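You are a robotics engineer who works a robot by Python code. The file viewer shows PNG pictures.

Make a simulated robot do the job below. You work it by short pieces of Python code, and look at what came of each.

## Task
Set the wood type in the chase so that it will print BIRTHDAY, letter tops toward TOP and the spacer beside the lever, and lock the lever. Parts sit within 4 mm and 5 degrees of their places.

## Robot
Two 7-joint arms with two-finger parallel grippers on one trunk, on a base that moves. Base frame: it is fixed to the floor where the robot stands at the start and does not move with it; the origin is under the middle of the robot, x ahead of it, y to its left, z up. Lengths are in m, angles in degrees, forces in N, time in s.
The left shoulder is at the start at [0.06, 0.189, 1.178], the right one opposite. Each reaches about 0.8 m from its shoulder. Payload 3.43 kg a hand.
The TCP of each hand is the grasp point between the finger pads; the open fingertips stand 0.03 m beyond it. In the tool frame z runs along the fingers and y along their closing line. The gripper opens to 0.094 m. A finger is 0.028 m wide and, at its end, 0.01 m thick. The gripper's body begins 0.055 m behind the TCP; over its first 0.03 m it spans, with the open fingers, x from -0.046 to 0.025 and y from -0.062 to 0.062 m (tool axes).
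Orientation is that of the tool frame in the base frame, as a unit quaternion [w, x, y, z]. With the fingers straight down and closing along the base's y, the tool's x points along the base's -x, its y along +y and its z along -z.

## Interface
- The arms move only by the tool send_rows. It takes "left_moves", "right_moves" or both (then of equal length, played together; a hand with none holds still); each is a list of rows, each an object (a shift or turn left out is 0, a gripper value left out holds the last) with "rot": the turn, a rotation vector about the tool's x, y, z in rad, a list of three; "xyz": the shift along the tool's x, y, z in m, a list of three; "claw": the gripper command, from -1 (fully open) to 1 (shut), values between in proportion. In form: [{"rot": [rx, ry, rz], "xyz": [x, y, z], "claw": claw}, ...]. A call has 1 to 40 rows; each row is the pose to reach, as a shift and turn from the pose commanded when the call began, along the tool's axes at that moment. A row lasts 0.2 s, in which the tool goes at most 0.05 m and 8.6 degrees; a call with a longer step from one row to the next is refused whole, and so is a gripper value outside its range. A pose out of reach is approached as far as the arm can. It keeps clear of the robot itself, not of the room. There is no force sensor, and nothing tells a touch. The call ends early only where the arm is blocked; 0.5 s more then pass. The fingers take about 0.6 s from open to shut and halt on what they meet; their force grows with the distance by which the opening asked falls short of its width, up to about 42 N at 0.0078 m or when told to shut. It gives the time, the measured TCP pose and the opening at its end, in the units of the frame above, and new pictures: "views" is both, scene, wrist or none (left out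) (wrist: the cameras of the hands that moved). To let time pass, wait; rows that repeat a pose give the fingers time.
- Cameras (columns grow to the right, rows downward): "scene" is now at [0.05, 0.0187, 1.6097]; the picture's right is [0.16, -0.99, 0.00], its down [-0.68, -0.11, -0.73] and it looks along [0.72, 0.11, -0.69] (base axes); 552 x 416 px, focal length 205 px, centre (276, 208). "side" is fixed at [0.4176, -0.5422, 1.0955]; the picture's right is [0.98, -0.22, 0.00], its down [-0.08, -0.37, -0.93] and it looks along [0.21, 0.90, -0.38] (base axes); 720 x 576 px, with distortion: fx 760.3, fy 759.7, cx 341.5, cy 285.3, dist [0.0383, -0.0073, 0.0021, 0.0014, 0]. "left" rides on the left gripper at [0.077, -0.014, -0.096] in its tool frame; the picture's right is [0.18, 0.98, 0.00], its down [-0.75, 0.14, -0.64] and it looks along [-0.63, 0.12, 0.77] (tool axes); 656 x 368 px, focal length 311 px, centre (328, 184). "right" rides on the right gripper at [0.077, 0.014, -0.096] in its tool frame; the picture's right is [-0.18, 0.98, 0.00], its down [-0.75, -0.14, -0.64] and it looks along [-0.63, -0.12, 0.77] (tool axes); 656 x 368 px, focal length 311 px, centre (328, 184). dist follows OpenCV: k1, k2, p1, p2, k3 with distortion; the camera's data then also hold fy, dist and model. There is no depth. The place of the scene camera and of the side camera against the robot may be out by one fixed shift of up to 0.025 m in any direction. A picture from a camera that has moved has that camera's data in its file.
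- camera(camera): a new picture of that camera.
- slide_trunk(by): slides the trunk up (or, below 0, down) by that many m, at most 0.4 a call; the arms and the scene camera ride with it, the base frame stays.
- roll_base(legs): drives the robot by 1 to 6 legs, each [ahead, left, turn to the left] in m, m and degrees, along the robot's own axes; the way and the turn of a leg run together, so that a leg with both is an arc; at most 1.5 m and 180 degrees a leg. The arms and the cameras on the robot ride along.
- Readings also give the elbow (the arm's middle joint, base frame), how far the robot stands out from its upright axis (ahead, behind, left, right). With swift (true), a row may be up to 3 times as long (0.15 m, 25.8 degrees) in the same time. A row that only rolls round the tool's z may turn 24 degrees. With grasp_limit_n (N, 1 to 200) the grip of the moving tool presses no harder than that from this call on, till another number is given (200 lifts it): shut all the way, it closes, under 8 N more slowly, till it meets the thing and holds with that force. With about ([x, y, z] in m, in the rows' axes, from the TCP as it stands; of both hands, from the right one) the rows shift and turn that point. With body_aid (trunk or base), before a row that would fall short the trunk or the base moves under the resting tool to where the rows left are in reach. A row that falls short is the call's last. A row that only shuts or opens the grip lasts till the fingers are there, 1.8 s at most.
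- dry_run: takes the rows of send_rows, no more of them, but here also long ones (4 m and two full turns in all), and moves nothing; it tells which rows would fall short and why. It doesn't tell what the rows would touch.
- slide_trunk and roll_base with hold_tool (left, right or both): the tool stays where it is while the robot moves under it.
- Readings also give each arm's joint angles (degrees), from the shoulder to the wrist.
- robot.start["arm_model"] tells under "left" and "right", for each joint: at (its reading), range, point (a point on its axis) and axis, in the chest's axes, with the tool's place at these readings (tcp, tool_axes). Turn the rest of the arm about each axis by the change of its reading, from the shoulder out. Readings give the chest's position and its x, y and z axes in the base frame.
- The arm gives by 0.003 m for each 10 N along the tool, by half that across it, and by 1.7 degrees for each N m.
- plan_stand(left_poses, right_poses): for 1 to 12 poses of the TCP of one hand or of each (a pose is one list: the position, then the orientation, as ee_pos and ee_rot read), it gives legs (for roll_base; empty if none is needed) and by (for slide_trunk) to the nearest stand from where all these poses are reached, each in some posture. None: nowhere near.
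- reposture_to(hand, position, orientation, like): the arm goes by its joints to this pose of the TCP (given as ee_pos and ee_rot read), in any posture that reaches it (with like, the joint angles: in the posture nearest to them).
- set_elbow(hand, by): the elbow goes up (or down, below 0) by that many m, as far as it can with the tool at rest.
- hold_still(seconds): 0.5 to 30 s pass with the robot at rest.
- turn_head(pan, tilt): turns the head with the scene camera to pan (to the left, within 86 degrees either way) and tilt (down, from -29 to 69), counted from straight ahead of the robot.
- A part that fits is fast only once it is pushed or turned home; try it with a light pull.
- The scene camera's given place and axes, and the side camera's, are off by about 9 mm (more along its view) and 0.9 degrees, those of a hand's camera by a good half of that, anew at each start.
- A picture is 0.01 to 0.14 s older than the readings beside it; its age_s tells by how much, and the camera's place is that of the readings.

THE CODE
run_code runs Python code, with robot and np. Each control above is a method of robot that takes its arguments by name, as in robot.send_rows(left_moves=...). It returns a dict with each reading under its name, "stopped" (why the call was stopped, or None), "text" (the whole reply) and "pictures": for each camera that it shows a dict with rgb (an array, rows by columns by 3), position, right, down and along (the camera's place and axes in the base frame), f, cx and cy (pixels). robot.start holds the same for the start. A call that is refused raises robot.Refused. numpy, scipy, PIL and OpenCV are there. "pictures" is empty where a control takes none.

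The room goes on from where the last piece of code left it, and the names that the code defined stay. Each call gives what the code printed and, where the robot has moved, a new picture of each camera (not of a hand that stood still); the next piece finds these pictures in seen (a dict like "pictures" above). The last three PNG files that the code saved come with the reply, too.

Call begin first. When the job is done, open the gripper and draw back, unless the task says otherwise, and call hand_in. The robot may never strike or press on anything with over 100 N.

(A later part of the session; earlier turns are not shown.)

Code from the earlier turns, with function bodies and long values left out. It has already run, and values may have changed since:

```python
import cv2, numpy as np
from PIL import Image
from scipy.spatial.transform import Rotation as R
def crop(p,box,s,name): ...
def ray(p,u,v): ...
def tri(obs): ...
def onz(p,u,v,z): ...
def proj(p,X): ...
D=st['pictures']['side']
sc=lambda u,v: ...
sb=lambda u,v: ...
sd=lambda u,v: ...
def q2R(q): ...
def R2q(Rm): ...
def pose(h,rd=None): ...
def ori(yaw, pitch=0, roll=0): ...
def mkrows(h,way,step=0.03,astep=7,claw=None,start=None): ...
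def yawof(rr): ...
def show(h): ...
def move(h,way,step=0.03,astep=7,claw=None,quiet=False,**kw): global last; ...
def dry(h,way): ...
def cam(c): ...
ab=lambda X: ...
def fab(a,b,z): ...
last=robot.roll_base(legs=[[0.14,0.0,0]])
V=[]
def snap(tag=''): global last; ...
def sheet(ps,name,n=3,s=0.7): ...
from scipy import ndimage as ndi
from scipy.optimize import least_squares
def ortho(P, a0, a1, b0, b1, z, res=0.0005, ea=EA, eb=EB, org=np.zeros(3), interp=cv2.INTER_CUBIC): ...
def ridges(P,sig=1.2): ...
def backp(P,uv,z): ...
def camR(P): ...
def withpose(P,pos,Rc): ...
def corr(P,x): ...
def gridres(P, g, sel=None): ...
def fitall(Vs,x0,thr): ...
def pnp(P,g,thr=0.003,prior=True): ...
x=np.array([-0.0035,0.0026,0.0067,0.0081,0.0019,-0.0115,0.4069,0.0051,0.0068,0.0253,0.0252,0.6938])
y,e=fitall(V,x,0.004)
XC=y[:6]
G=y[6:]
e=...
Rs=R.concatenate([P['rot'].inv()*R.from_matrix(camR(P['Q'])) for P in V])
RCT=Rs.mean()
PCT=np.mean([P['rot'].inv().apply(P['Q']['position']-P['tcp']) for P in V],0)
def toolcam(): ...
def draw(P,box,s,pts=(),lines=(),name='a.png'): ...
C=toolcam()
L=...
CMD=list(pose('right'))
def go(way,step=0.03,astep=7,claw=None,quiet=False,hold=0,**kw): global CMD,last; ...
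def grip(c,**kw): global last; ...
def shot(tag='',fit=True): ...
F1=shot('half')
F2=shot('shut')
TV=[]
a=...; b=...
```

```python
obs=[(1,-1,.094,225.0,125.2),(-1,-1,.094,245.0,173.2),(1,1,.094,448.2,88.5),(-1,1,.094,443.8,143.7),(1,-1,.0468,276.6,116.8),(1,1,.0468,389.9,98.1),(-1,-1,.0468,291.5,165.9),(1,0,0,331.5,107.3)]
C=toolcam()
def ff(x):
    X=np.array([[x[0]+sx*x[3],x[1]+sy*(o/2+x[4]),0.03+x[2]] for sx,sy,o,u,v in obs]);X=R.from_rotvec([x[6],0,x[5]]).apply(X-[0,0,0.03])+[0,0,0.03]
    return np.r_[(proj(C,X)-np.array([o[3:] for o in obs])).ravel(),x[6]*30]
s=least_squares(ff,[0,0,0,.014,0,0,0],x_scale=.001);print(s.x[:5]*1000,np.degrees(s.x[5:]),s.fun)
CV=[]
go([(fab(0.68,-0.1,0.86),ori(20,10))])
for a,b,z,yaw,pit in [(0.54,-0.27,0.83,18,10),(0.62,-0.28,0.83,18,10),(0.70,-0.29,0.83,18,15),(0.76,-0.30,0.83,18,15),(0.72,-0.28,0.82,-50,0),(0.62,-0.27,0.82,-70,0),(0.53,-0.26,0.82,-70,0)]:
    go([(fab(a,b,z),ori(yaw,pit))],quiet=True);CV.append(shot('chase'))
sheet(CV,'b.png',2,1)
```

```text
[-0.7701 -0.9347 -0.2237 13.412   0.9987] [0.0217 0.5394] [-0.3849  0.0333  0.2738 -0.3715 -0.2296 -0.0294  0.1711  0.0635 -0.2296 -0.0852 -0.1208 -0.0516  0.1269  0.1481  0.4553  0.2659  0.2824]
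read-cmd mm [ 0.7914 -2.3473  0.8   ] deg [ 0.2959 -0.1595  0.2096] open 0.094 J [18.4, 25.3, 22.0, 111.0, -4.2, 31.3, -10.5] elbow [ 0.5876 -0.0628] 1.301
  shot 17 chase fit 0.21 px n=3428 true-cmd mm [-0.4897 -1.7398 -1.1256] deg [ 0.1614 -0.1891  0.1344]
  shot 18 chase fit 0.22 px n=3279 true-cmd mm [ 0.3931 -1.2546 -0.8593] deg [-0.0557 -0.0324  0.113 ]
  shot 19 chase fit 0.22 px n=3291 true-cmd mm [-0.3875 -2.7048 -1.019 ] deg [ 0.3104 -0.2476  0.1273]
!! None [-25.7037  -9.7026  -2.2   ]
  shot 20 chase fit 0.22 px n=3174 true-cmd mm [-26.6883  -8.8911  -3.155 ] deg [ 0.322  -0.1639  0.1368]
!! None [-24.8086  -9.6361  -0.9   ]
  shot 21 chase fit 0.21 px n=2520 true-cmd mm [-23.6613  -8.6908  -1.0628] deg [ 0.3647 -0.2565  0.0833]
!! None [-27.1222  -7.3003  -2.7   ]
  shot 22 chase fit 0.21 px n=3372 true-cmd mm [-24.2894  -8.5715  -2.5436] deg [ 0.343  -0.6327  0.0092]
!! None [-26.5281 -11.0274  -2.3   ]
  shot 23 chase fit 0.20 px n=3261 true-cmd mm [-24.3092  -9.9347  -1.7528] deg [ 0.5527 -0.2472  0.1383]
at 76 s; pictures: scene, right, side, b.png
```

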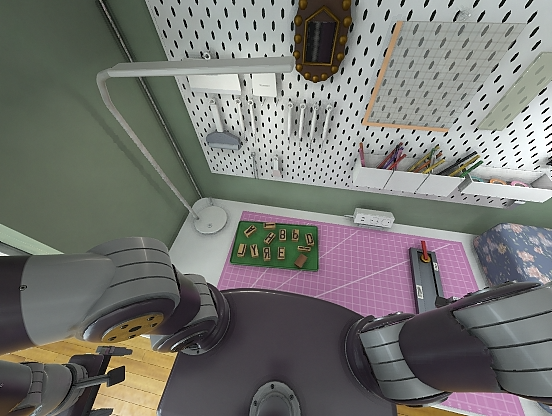

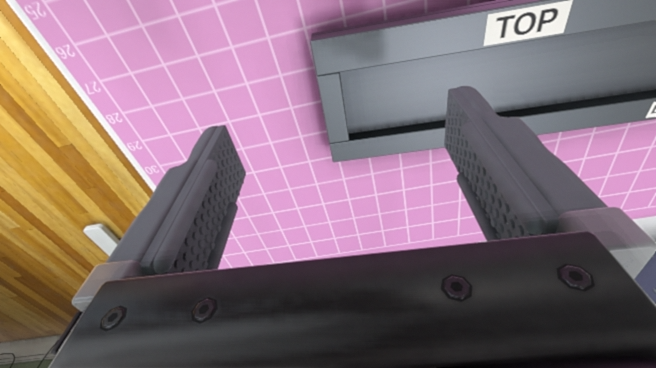

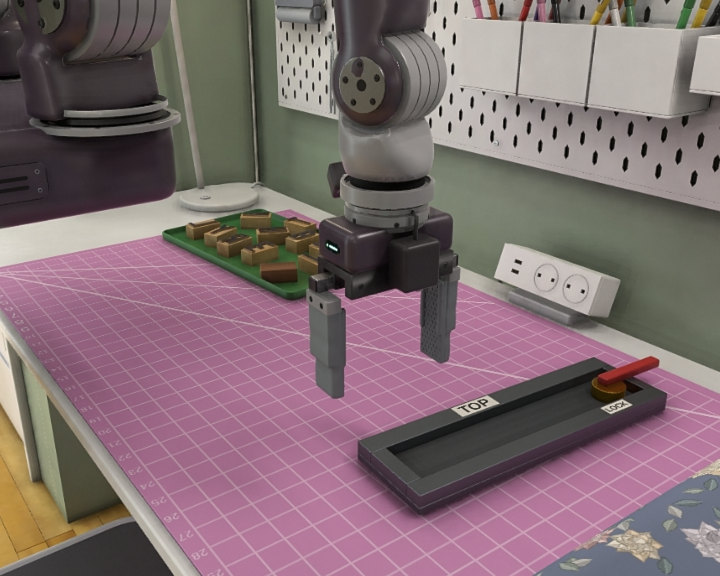

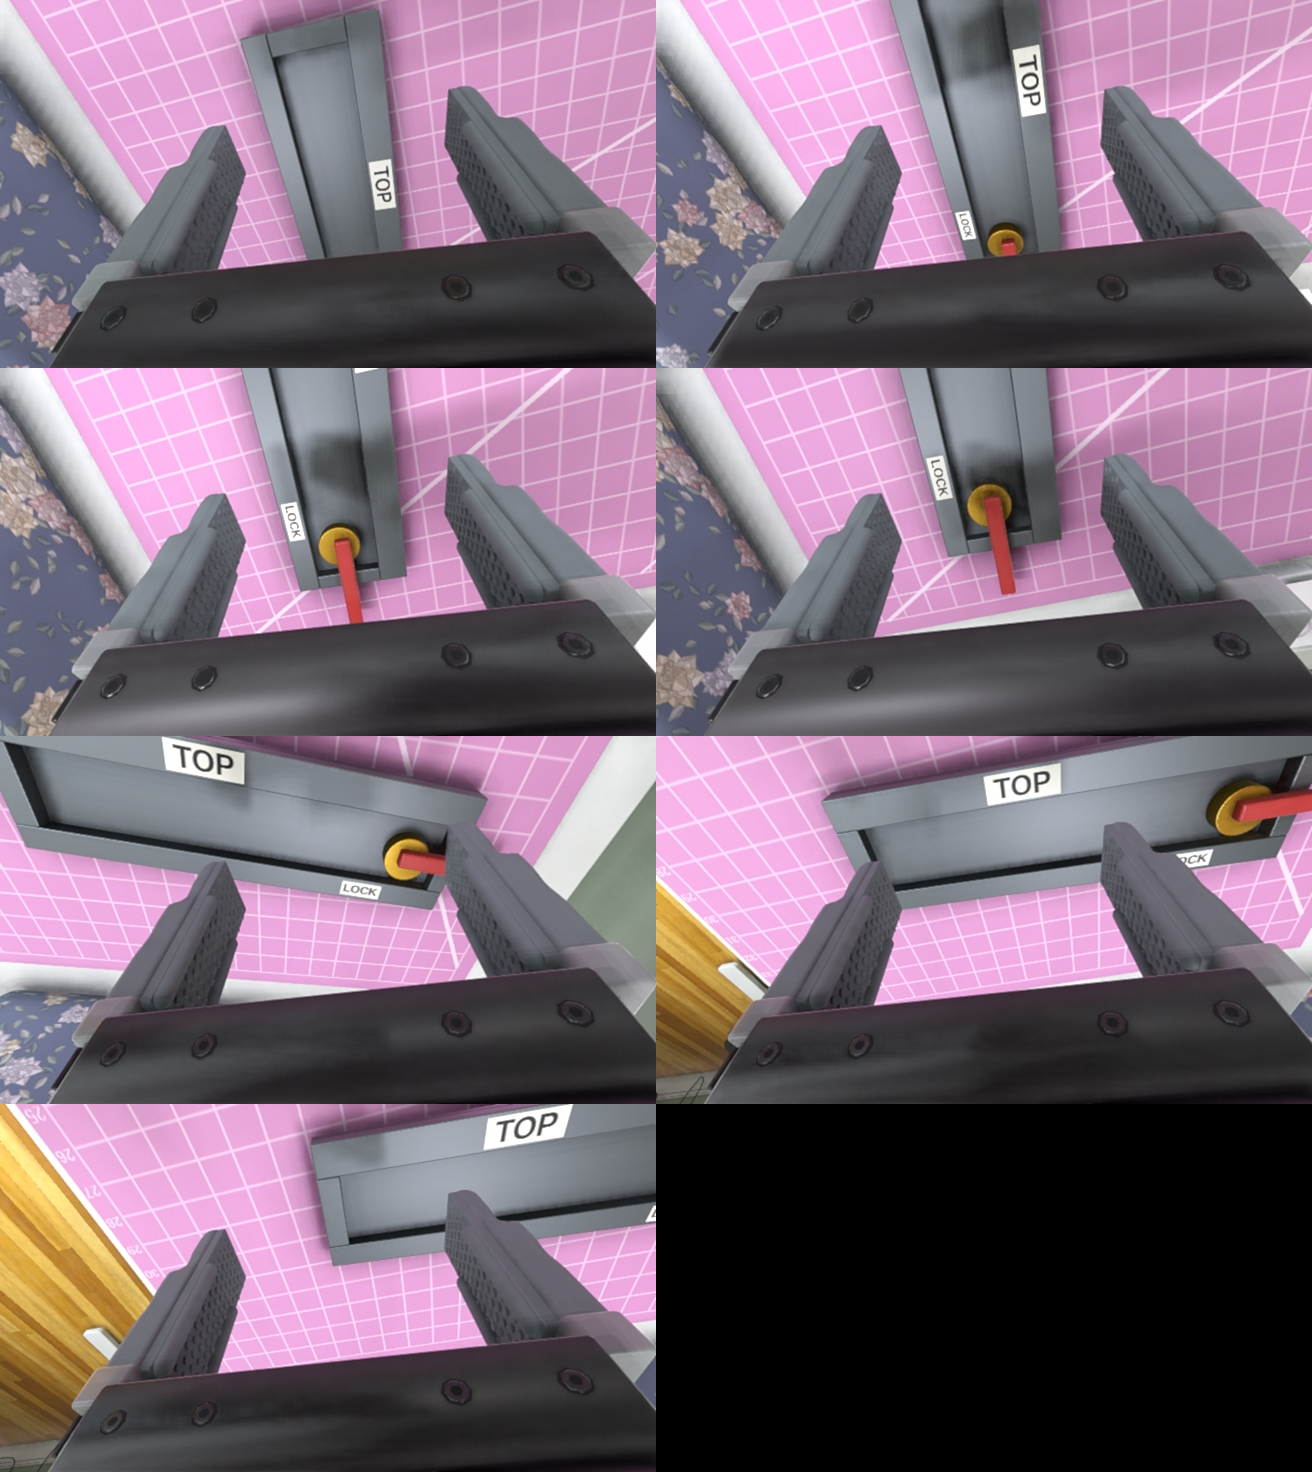

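```python
CMD=[CMD[0]+np.array([-0.0248,-0.0092,-0.0019]),R.from_rotvec([0.35,-0.25,0.1],degrees=True)*CMD[1]]
def dryc(way):
    rows=mkrows('right',way,0.05,8.5,start=tuple(CMD));return robot.dry_run(right_moves=rows)['text']
print(dryc([(fab(0.70,-0.29,0.83),ori(18,15)),(fab(0.76,-0.30,0.83),ori(18,15))]))
def go(way,step=0.03,astep=7,claw=None,quiet=False,hold=0,tol=0.008,**kw):
    global last,CMD
    rows=mkrows('right',way,step,astep,claw,start=tuple(CMD))
    rows+= [dict(rows[-1]) for _ in range(hold)]
    assert len(rows)<=40,len(rows)
    last=robot.send_rows(right_moves=rows,**kw)
    CMD=[np.array(way[-1][0],float),way[-1][1]]
    p,rr=pose('right')
    if last['stopped'] or np.linalg.norm(p-CMD[0])>tol or 'short' in last['text']:
        print('!!',last['stopped'],(p-CMD[0])*1000); CMD=[p,rr]; raise RuntimeError(last['text'])
    if not quiet: print('read-cmd mm',(p-CMD[0])*1000,'deg',(rr*CMD[1].inv()).as_rotvec(degrees=True),'open',last['right_opening'],'J',last['right_joint angles'],'elbow',ab(np.array(last['right_elbow'])),last['right_elbow'][2])
    return last
# move the tool origin onto the true finger centre
PCT=PCT-np.array([-0.0008,-0.0008,-0.0002])
for n,o in [('nl outer',[(0,379,11),(5,823-656,801-736),(6,311,1139-1104)]),('nr outer',[(0,242,39),(6,332,1265-1104),(4,26,847-736)]),('fl outer',[(2,405,576-368),(3,1060-656,539-368),(4,487,798-736)]),('fr outer',[(2,302,590-368),(3,948-656,556-368),(4,434,909-736),(5,1277-656,857-736)]),('nr inner',[(0,272,57),(6,349,1244-1104),(4,47,826-736)])]:
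    X,e=tri([(CV[i],u,v) for i,u,v in o]);print(n,X,np.array(e)*1000)
```

```text
right hand would fall short: row 13 (row 13: joint 3, 6 at its end (1 is at the shoulder); short by 0.022 m and 1.0 degrees; the last pose is in reach with the trunk moved by 0.1 m; with body_aid the robot looks for a place from which the rows are in reach)
nl outer [ 0.5481 -0.0071  0.713 ] [0.3882 1.3944 1.6701]
nr outer [ 0.5766 -0.0914  0.7144] [0.6741 0.5132 0.7786]
fl outer [0.8279 0.0898 0.7109] [0.2626 0.1673 0.0976]
fr outer [0.855  0.0072 0.7154] [1.1683 1.1327 1.4714 0.5911]
nr inner [ 0.5857 -0.0726  0.7092] [0.8184 1.1679 0.5701]
at 76 s; pictures: scene, side
```

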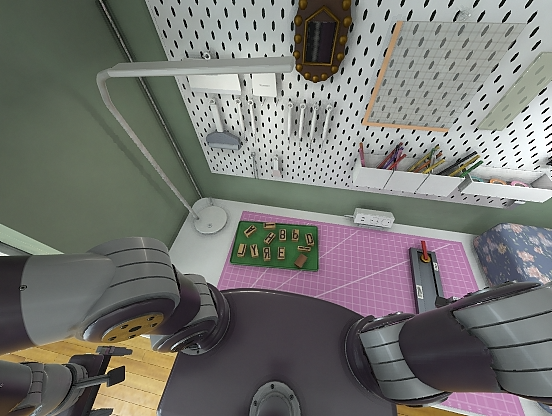

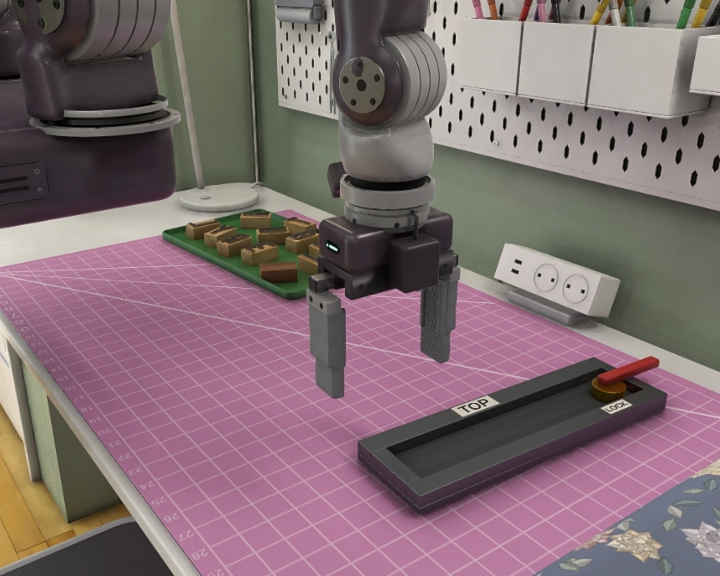

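```python
def undist(P):
    K=np.array([[P['f'],0,P['cx']],[0,P['fy'],P['cy']],[0,0,1]]);K2=K.copy();K2[1,1]=P['f']
    Q={k:v for k,v in P.items() if k not in('dist','fy','model')};Q['rgb']=cv2.undistort(P['rgb'],K,P['dist'],None,K2);return Q
SD0=undist(D)
# first guess from chase and mat corners
Xs=np.array([[0.5481,-0.0071,0.7125],[0.5766,-0.0914,0.7125],[0.8279,0.0898,0.7125],[0.855,0.0072,0.7125]])
uv=np.array([[340+u/4-.5,330+v/4-.5] for u,v in[(75,447),(320,662),(1018,110),(1305,255)]])
s=least_squares(lambda y:np.r_[(proj(corr(D,y),Xs)-uv).ravel(),y[:3]/0.02,y[3:]/0.015],np.zeros(6),x_scale=.001);print(s.x,s.fun)
XS=s.x
def ridges2(P,sig=1.2):
    Q=dict(P);Q['rgb']=np.clip(P['rgb']*1.25,0,255);return ridges(Q,sig)
SD0['rid']=ridges2(SD0);print(len(SD0['rid']))
def gridres_s(P,g,sel=None):
    o=list(gridres(P,g,sel));rid=P['rid'] if sel is None else P['rid'][sel]
    X,t=backp(P,rid[:,:2],g[5]);X2,_=backp(P,rid[:,:2]+0.5*rid[:,2:],g[5]);d=X2-X;an=(np.arctan2(d[:,1],d[:,0])-g[0]+np.pi/4)%(np.pi/2)-np.pi/4
    o[1]=(np.abs(an)<0.15)&(t<1.0)&(t>0);return o
for th in(0.008,0.005,0.003,0.002):
    o=gridres_s(corr(SD0,XS),G);i=np.nonzero(o[1]&(np.abs(o[0])<th))[0]
    s=least_squares(lambda y:gridres(corr(SD0,y),G,i)[0]*1000,XS,loss='soft_l1',f_scale=0.5,x_scale=.001);XS=s.x;print(len(i),o[1].sum(),XS,np.sqrt(np.mean(s.fun**2)))
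SD=corr(SD0,XS)
def side(): 
    return corr(undist(cam('side')),XS)
CA=np.radians(19.3);CO=np.array([0.5624,-0.0492,0]);
def cax(): return np.array([np.cos(CA),np.sin(CA),0]),np.array([-np.sin(CA),np.cos(CA),0])
def fch(u,v,z): e1,e2=cax();return CO+u*e1+v*e2+np.array([0,0,z])
def tch(X): e1,e2=cax();X=np.array(X)-CO;return np.array([X@e1,X@e2,X[2]])
def corth(P,z,u0=-0.01,u1=0.35,v0=-0.055,v1=0.055,res=0.00025,ticks=True):
    e1,e2=cax();im=np.ascontiguousarray(np.rot90(ortho(P,u0,u1,v0,v1,z,res,e1,e2,CO),-1))  # right=+u, up=+v
    if ticks:
        for u in np.arange(np.ceil(u0*100),u1*100):
            x=int(round(im.shape[1]-1-(u1-u/100)/res));cv2.line(im,(x,0),(x,8),(255,255,0),1);cv2.putText(im,'%d'%u,(x-6,20),0,0.4,(255,255,0),1)
        for v in np.arange(np.ceil(v0*100),v1*100):
            y=int(round((v1-v/100)/res));cv2.line(im,(0,y),(8,y),(255,255,0),1);cv2.putText(im,'%d'%v,(10,y+4),0,0.4,(255,255,0),1)
    return im
Image.fromarray(np.vstack([corth(P,0.7125) for P in (CV[0],CV[2],CV[3])])).save('a.png')
Image.fromarray(np.vstack([corth(P,0.7125) for P in (CV[4],CV[6],SD)])).save('b.png')
```

```text
[-0.001   0.0156 -0.0088  0.0039 -0.006   0.0043] [-0.1667 -0.7194  0.2246  0.6986  0.303   0.2082 -0.3715 -0.2256 -0.0511  0.7788 -0.4402  0.259  -0.4023  0.2845]
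12425
8479 8490 [ 0.0012  0.0102 -0.0105 -0.0026 -0.0099  0.0016] 0.4302412093089033
8531 8557 [ 0.0012  0.0102 -0.0105 -0.0026 -0.0099  0.0016] 0.33643487718443593
8527 8557 [ 0.0012  0.0102 -0.0105 -0.0026 -0.0099  0.0016] 0.3205518936536531
8517 8557 [ 0.0012  0.0102 -0.0105 -0.0026 -0.0099  0.0015] 0.31122681104471667
at 76 s; pictures: a.png, b.png
```

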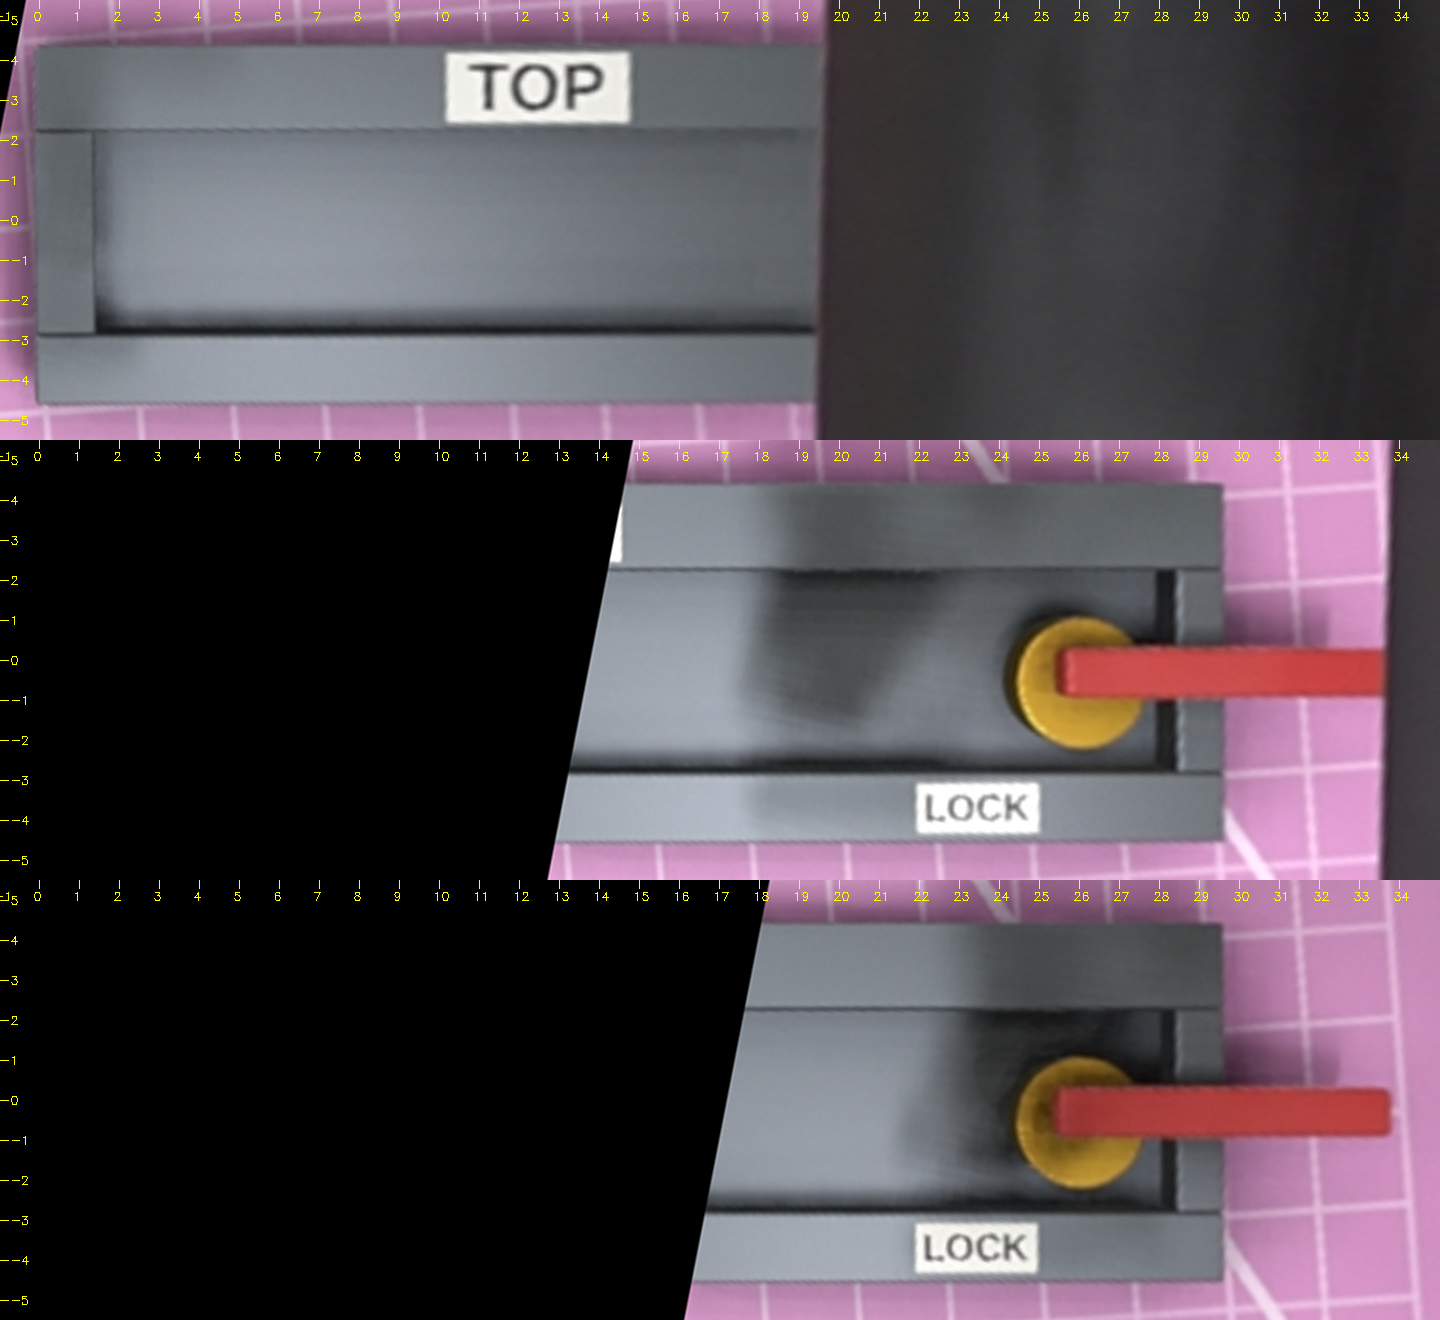

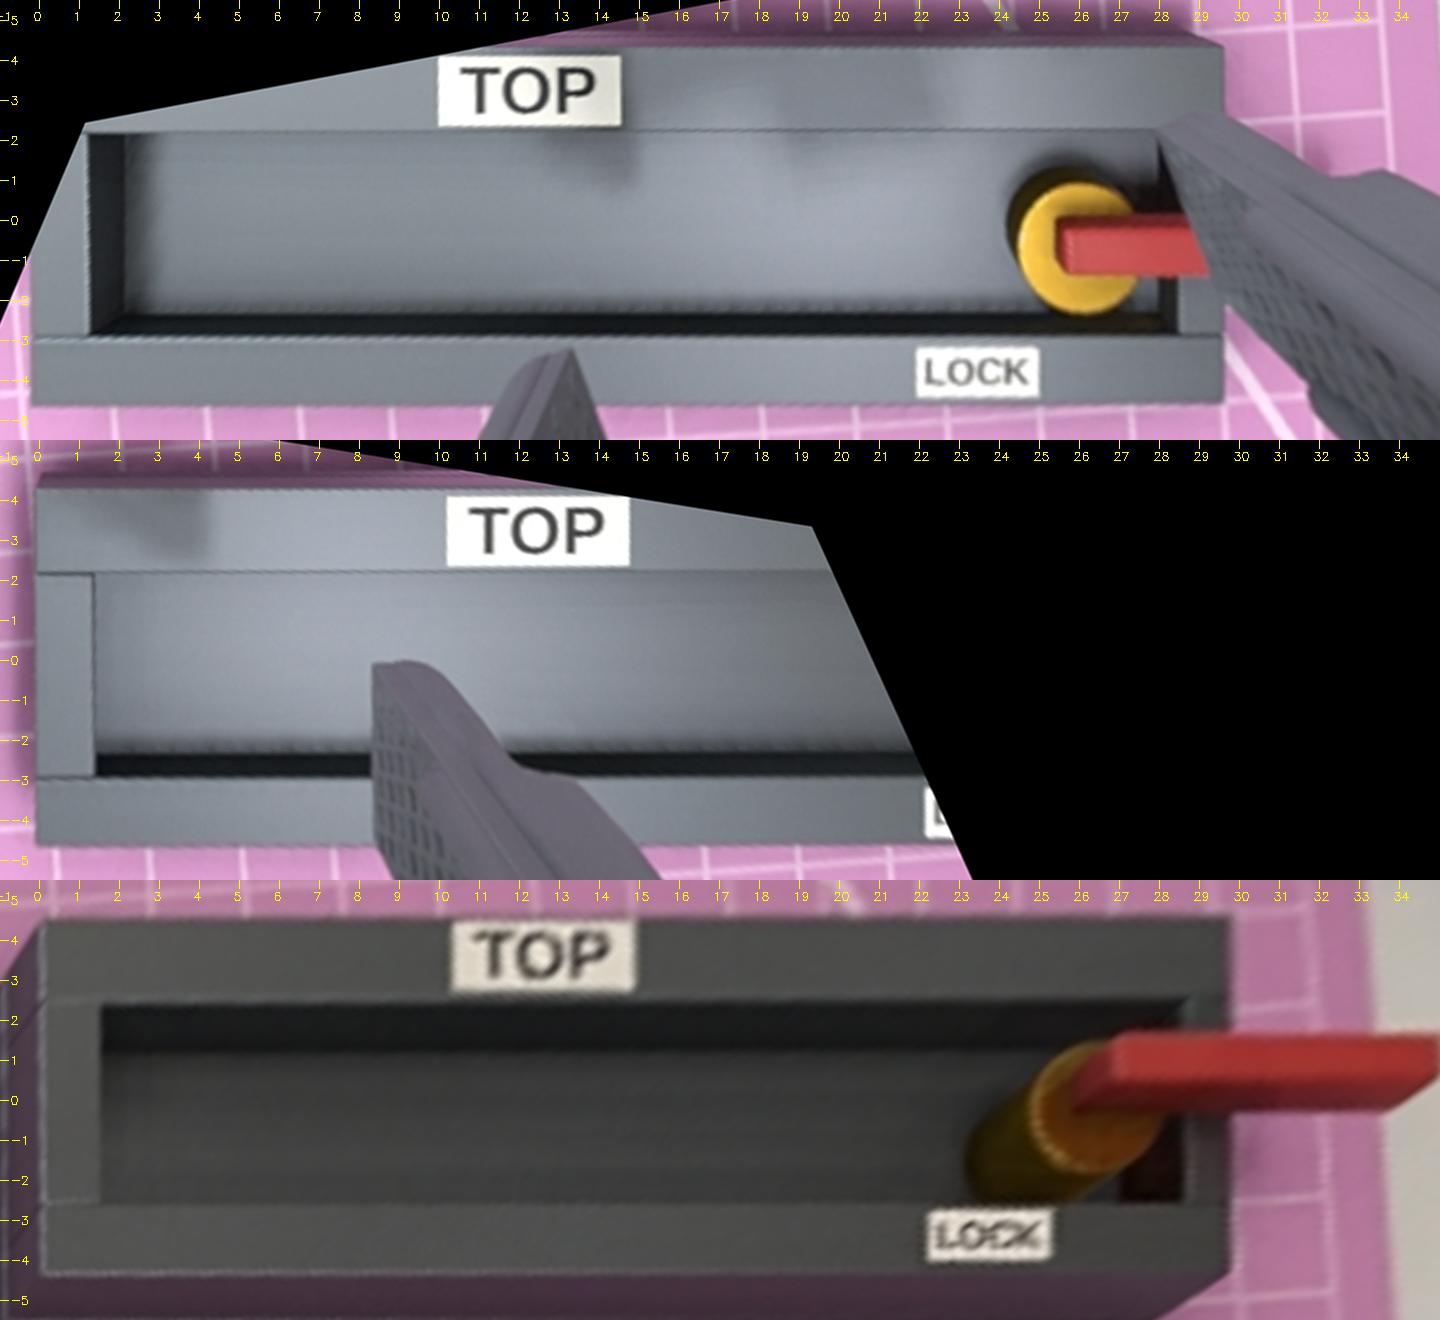

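```python
def torth(P,z,a0=0.61,a1=0.85,b0=0.08,b1=0.43,res=0.0005):
    im=ortho(P,a0,a1,b0,b1,z,res).copy()
    for b in np.arange(np.ceil(b0*100),b1*100):
        x=int(round((b1-b/100)/res));cv2.line(im,(x,0),(x,6),(255,255,0),1)
        if b%2==0:cv2.putText(im,'%d'%b,(x-8,18),0,0.4,(255,255,0),1)
    for a in np.arange(np.ceil(a0*100),a1*100):
        y=int(round((a1-a/100)/res));cv2.line(im,(0,y),(6,y),(255,255,0),1)
        if a%2==0:cv2.putText(im,'%d'%a,(8,y+4),0,0.4,(255,255,0),1)
    return im
ims=[torth(P,0.722) for P in TV]
Image.fromarray(np.vstack([np.hstack(ims[i:i+2]) for i in(0,2,4)])).save('a.png')
```

```text
at 76 s; pictures: a.png
```

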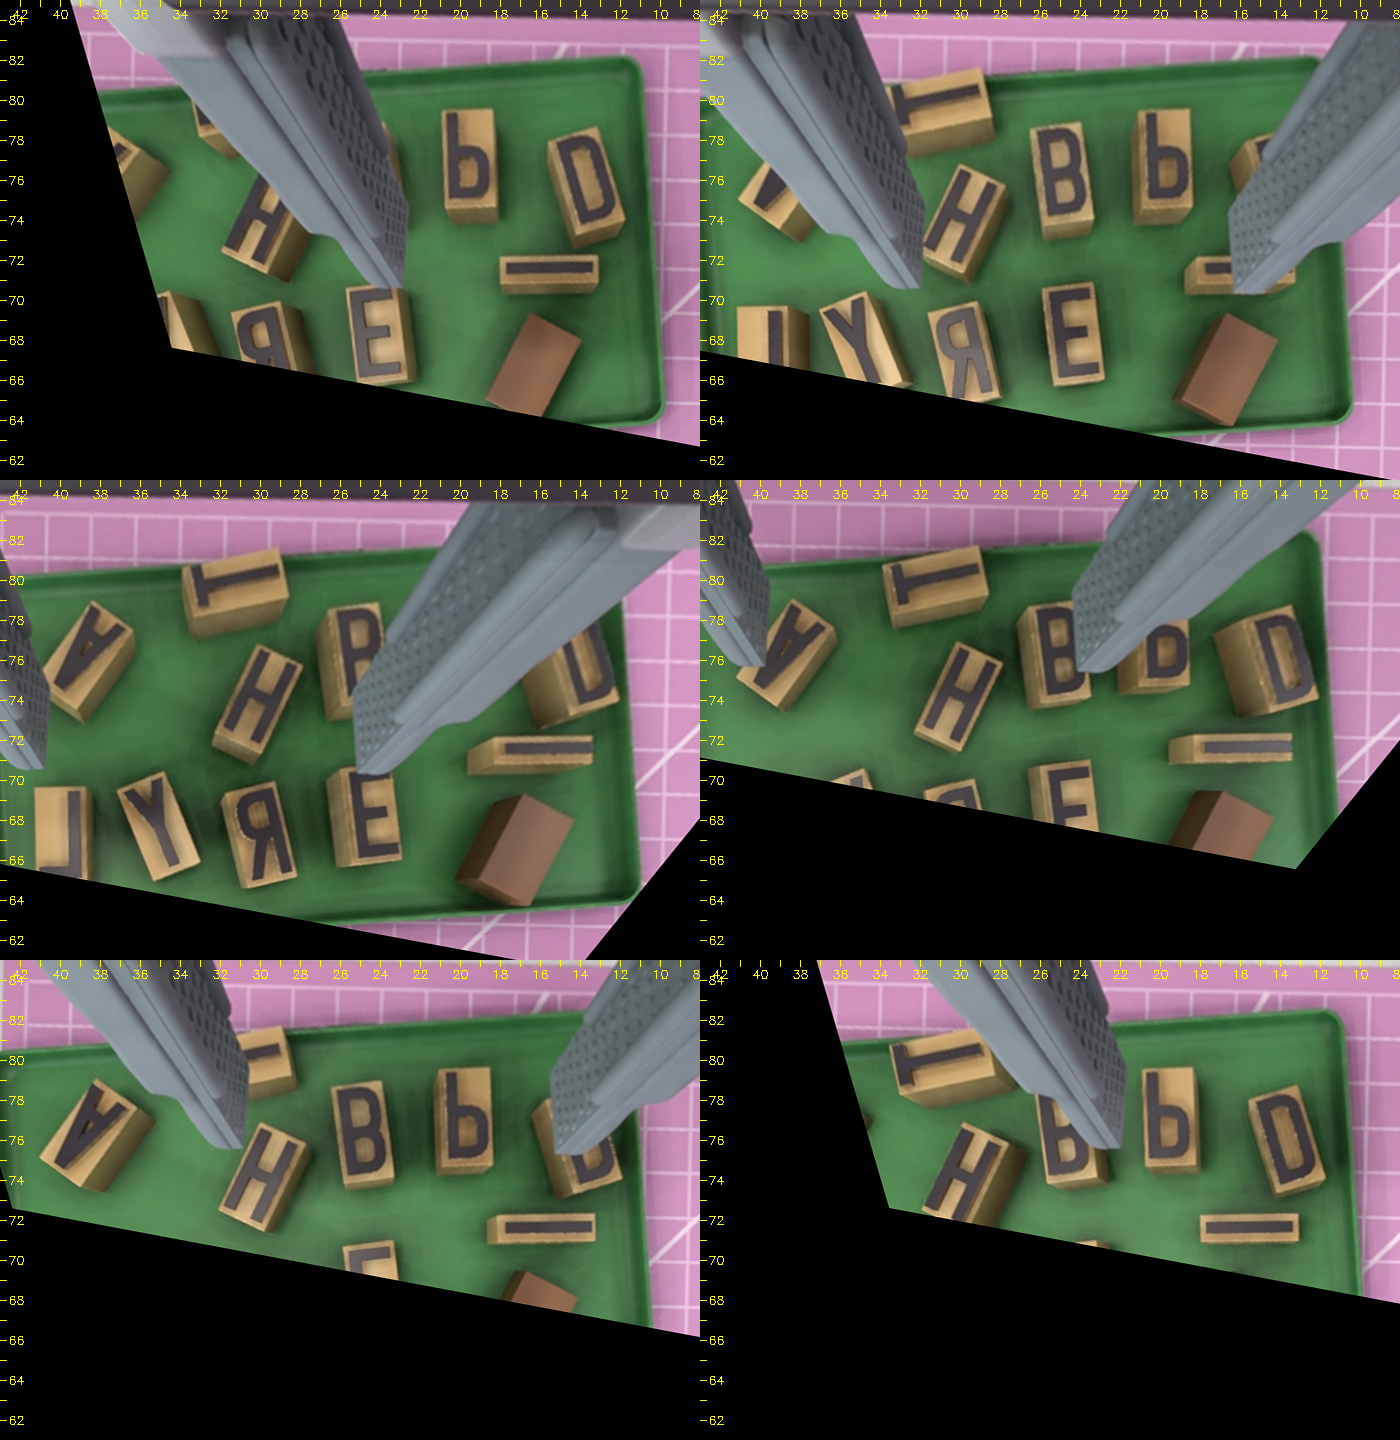

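```python
from scipy.spatial import ConvexHull
# static mask of the open gripper in the hand picture
stack=np.stack([P['rgb'].astype(int) for P in V[:9]])
GM=np.zeros((368,656),np.uint8)
cv2.fillPoly(GM,[np.array([(40,368),(68,300),(90,262),(160,168),(186,160),(203,124),(228,122),(250,174),(240,215),(224,264),(483,236),(453,175),(440,146),(445,84),(475,82),(500,113),(525,115),(608,204),(656,240),(656,368)])],1)
GM=ndi.binary_dilation(GM,iterations=2)
init={'Y':(0.677,0.350,21.8),'R':(0.674,0.3005,12),'L':(0.6725,0.400,1),'E':(0.6835,0.244,185),'A':(0.7625,0.387,145.5),'T':(0.799,0.3135,100.6),'H':(0.7415,0.300,-25),'B':(0.765,0.2485,186),'P':(0.7725,0.196,180),'D':(0.759,0.1375,197),'I':(0.7165,0.155,90),'S':(0.6675,0.1625,-28)}
PC={k:dict(x=fab(a,b,0)[0],y=fab(a,b,0)[1],t=np.radians(t+24.6),W=0.014 if k=='I' else 0.026,L=0.048,z1=0.721,z0=0.698) for k,(a,b,t) in init.items()}
def corners(d):
    e=np.array([np.cos(d['t']),np.sin(d['t']),0]);n=np.array([-e[1],e[0],0]);c=np.array([d['x'],d['y'],0])
    return np.array([c+s*e*d['L']/2+w*n*d['W']/2+[0,0,z] for z in(d['z1'],d['z0']) for s,w in((1,1),(1,-1),(-1,-1),(-1,1))])
def samp(im,uv): return ndi.map_coordinates(im,[uv[...,1],uv[...,0]],order=1,mode='nearest')
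def feat(P):
    if 'F' not in P:
        im=P['rgb'].astype(float);P['F']=ndi.gaussian_filter(im[...,0]-0.8*im[...,1],0.5)
    return P['F']
def sil_obs(P,k,pcs,rad=4,mask=GM):
    Cn=corners(pcs[k]);uv=proj(P,Cn);h=ConvexHull(uv).vertices;cen=uv.mean(0);out=[];H,W=P['rgb'].shape[:2]
    others=[cv2.convexHull(proj(P,corners(d)).astype(np.float32)) for kk,d in pcs.items() if kk!=k]
    for i,j in zip(h,np.roll(h,-1)):
        ln=np.linalg.norm(uv[j]-uv[i])
        if ln<6: continue
        d=(uv[j]-uv[i])/ln;n=np.array([d[1],-d[0]]);n*=np.sign(n@(uv[i]-cen))
        for t in np.arange(2.5,ln-2.4,2.0):
            p=uv[i]+d*t;q=p+n*rad
            if not(rad+1<p[0]<W-rad-2 and rad+1<p[1]<H-rad-2): continue
            if mask is not None and H==368 and (mask[int(p[1]),int(p[0])] or mask[int(q[1]),int(q[0])]): continue
            if any(cv2.pointPolygonTest(o,(float(p[0]),float(p[1])),True)>-rad-1 for o in others): continue
            ss=np.arange(-rad,rad+.01,0.25);pr=samp(feat(P),p+ss[:,None]*n);g=-np.gradient(ndi.gaussian_filter1d(pr,2,mode='nearest'));m=g.argmax()
            if m<2 or m>len(ss)-3 or g[m]<2: continue
            out.append((i,j,p+ss[m]*n))
    return out
def segres(P,Cn,obs):
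    if not obs: return np.zeros(0)
    uv=proj(P,Cn);i=[o[0] for o in obs];j=[o[1] for o in obs];p=np.array([o[2] for o in obs]);d=uv[j]-uv[i];d/=np.linalg.norm(d,axis=1)[:,None];w=p-uv[i]
    return w[:,0]*d[:,1]-w[:,1]*d[:,0]
def fitpiece(k,views,pcs,keys=('x','y','t','W','L','z1','z0'),rads=(4,3,2.5),mask=GM):
    d=pcs[k];d0=dict(d)
    for rad in rads:
        ob=[sil_obs(P,k,pcs,rad,mask) for P in views]
        def f(x):
            dd=dict(d);dd.update(zip(keys,x));Cn=corners(dd);return np.concatenate([segres(P,Cn,o) for P,o in zip(views,ob)]+[np.array([(dd[q]-d0[q])/(0.1 if q=='t' else 0.003) for q in keys])])
        s=least_squares(f,[d[q] for q in keys],loss='soft_l1',f_scale=0.4,x_scale=.001);d.update(zip(keys,s.x))
    print(k,'ab',ab(np.array([d['x'],d['y']])),'t %.1f W %.1f L %.1f z1 %.1f z0 %.1f'%(np.degrees(d['t']),d['W']*1e3,d['L']*1e3,d['z1']*1e3,d['z0']*1e3),'rms %.2f n %d'%(np.sqrt(np.mean(s.fun**2)),len(s.fun)))
for k in PC: fitpiece(k,TV,PC)
def boxlines(P,d):
    uv=proj(P,corners(d));return [uv[[0,1,2,3,0]],uv[[4,5,6,7,4]]]+[uv[[i,i+4]] for i in range(4)]
draw(TV[2],(40,0,500,250),3,lines=sum([boxlines(TV[2],d) for d in PC.values()],[]),name='a.png')
draw(SD,(170,200,380,295),7,lines=sum([boxlines(SD,d)[:1] for d in PC.values()],[]),name='b.png');
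```

```text
Y ab [0.678  0.3511] t 46.9 W 26.2 L 50.0 z1 718.7 z0 699.3 rms 0.32 n 204
R ab [0.6733 0.299 ] t 38.0 W 26.1 L 50.2 z1 718.8 z0 699.2 rms 0.37 n 287
L ab [0.6736 0.4008] t 25.8 W 25.6 L 48.5 z1 719.0 z0 697.4 rms 0.17 n 121
E ab [0.6841 0.2432] t 211.6 W 26.4 L 50.2 z1 718.2 z0 699.0 rms 0.27 n 421
A ab [0.7651 0.3889] t 168.8 W 26.1 L 49.9 z1 718.3 z0 698.5 rms 0.28 n 381
T ab [0.8019 0.3118] t 126.6 W 25.3 L 49.6 z1 718.8 z0 698.1 rms 0.34 n 308
H ab [0.7427 0.3001] t -0.9 W 26.3 L 50.1 z1 718.2 z0 698.8 rms 0.29 n 525
B ab [0.7655 0.2489] t 212.2 W 26.2 L 49.8 z1 718.6 z0 698.3 rms 0.23 n 371
P ab [0.7731 0.1964] t 206.6 W 25.9 L 49.4 z1 719.0 z0 697.8 rms 0.19 n 414
D ab [0.7618 0.1363] t 221.4 W 26.0 L 49.8 z1 719.0 z0 698.1 rms 0.27 n 414
I ab [0.7169 0.1553] t 115.6 W 13.9 L 50.0 z1 718.1 z0 697.6 rms 0.31 n 480
S ab [0.6673 0.1628] t -2.8 W 30.1 L 47.0 z1 717.3 z0 698.7 rms 0.25 n 385
at 76 s; pictures: a.png, b.png
```

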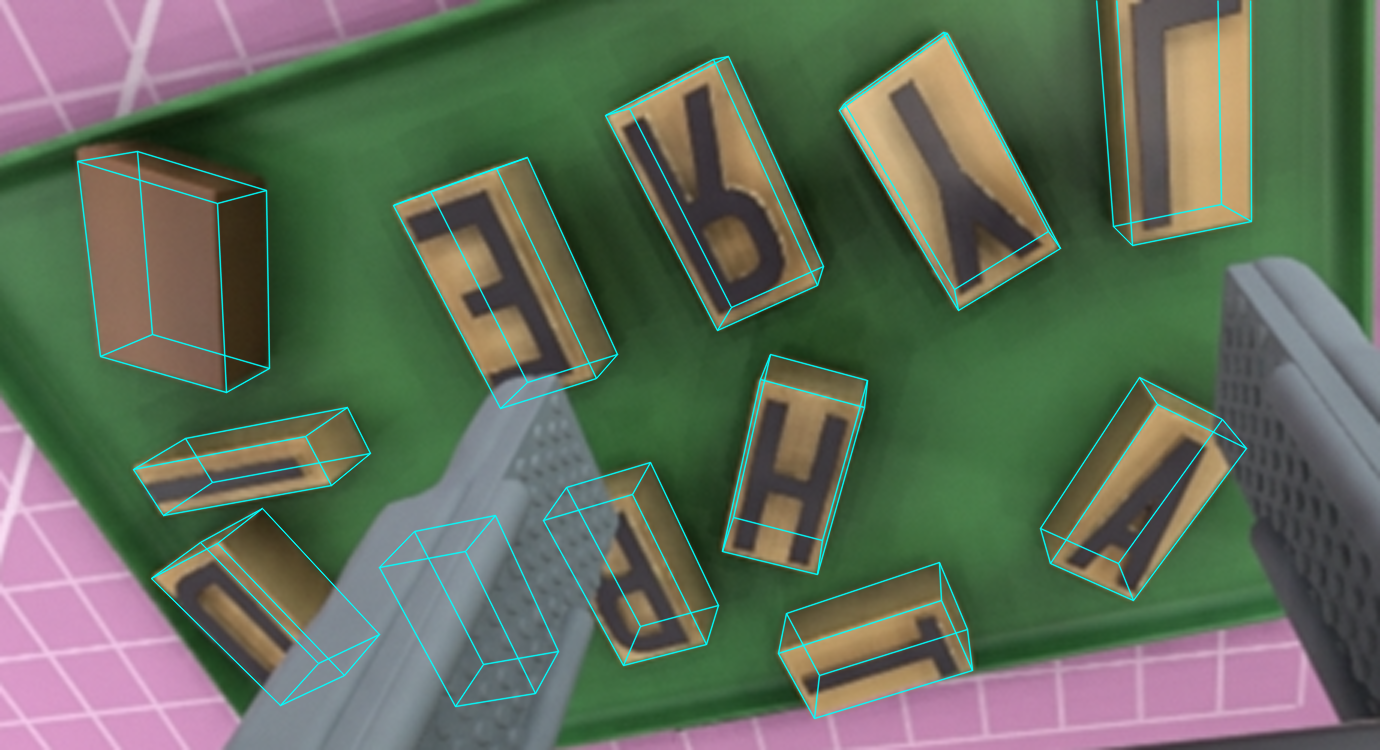

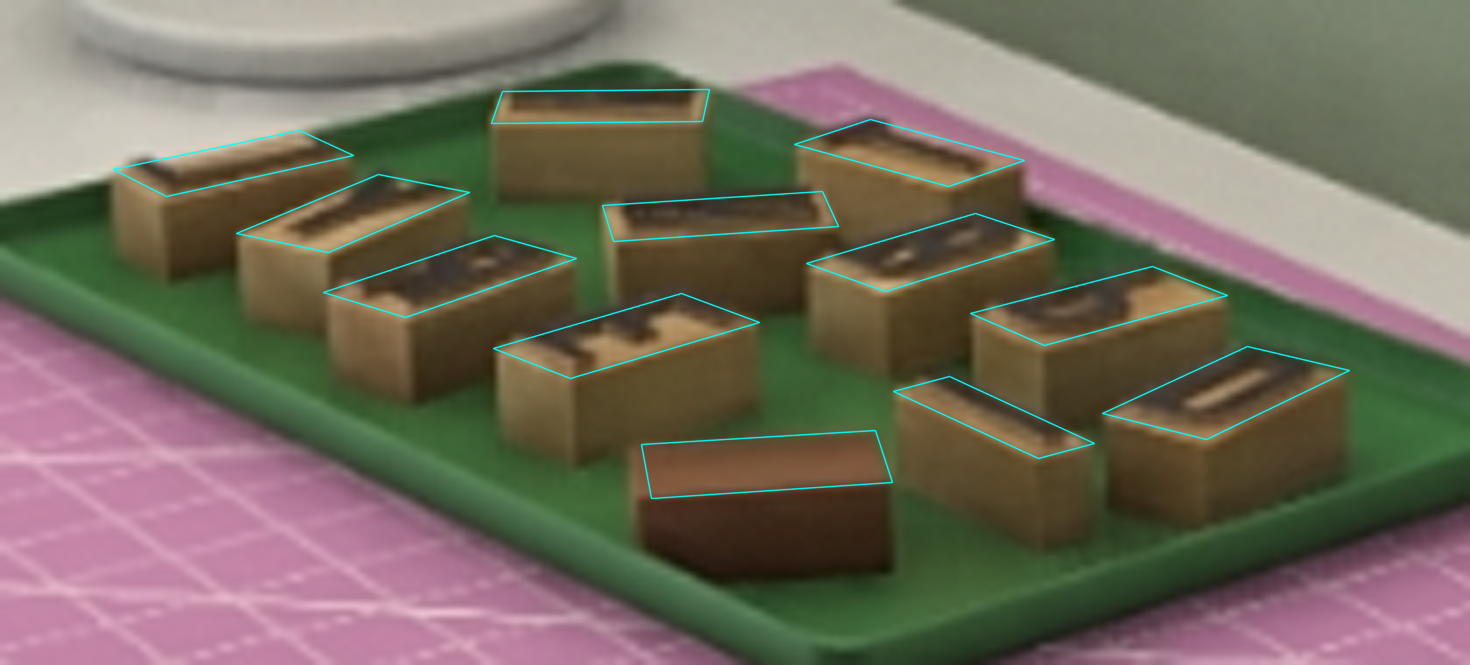

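```python
YC=19.3
for u,v,z,yaw in [(0.02,-0.003,0.80,-20),(0.02,-0.003,0.775,YC),(0.10,-0.003,0.775,YC),(0.17,-0.003,0.775,YC),(0.24,-0.003,0.785,YC),(0.24,-0.003,0.79,YC+60),(0.13,-0.003,0.78,YC+70),(0.04,-0.003,0.78,YC+110)]:
    go([(fch(u,v,z),ori(yaw))],quiet=True);CV.append(shot('chase2'))
sheet(CV[7:],'b.png',2,1);print(last['right_joint angles'])
```

```text
shot 24 chase2 fit 0.23 px n=4383 true-cmd mm [ 1.1834 -1.0125  0.0159] deg [ 0.2351 -0.0776 -0.0263]
  shot 25 chase2 fit 0.26 px n=3195 true-cmd mm [ 1.4432 -0.4285 -0.1144] deg [ 0.0907  0.1221 -0.0515]
  shot 26 chase2 fit 0.26 px n=2921 true-cmd mm [ 1.6582 -0.2306  0.9072] deg [-0.0212  0.2178  0.1243]
  shot 27 chase2 fit 0.27 px n=2855 true-cmd mm [ 0.1557 -0.4247 -0.07  ] deg [-0.007   0.3112  0.1281]
  shot 28 chase2 fit 0.27 px n=2796 true-cmd mm [ 0.0671 -0.8061 -0.6782] deg [-0.031   0.2436  0.0964]
  shot 29 chase2 fit 0.23 px n=3052 true-cmd mm [ 0.6795 -0.5232 -0.1362] deg [-0.0497 -0.0614  0.0508]
  shot 30 chase2 fit 0.24 px n=3113 true-cmd mm [-0.1842 -0.9363 -1.2782] deg [ 0.1746 -0.4807 -0.0914]
  shot 31 chase2 fit 0.22 px n=3415 true-cmd mm [0.6192 0.8732 0.0903] deg [-0.1262  0.0032  0.3176]
[63.9, 34.0, 30.1, 107.7, 0.3, 8.1, -169.3]
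at 89 s; pictures: scene, right, side, b.png
```

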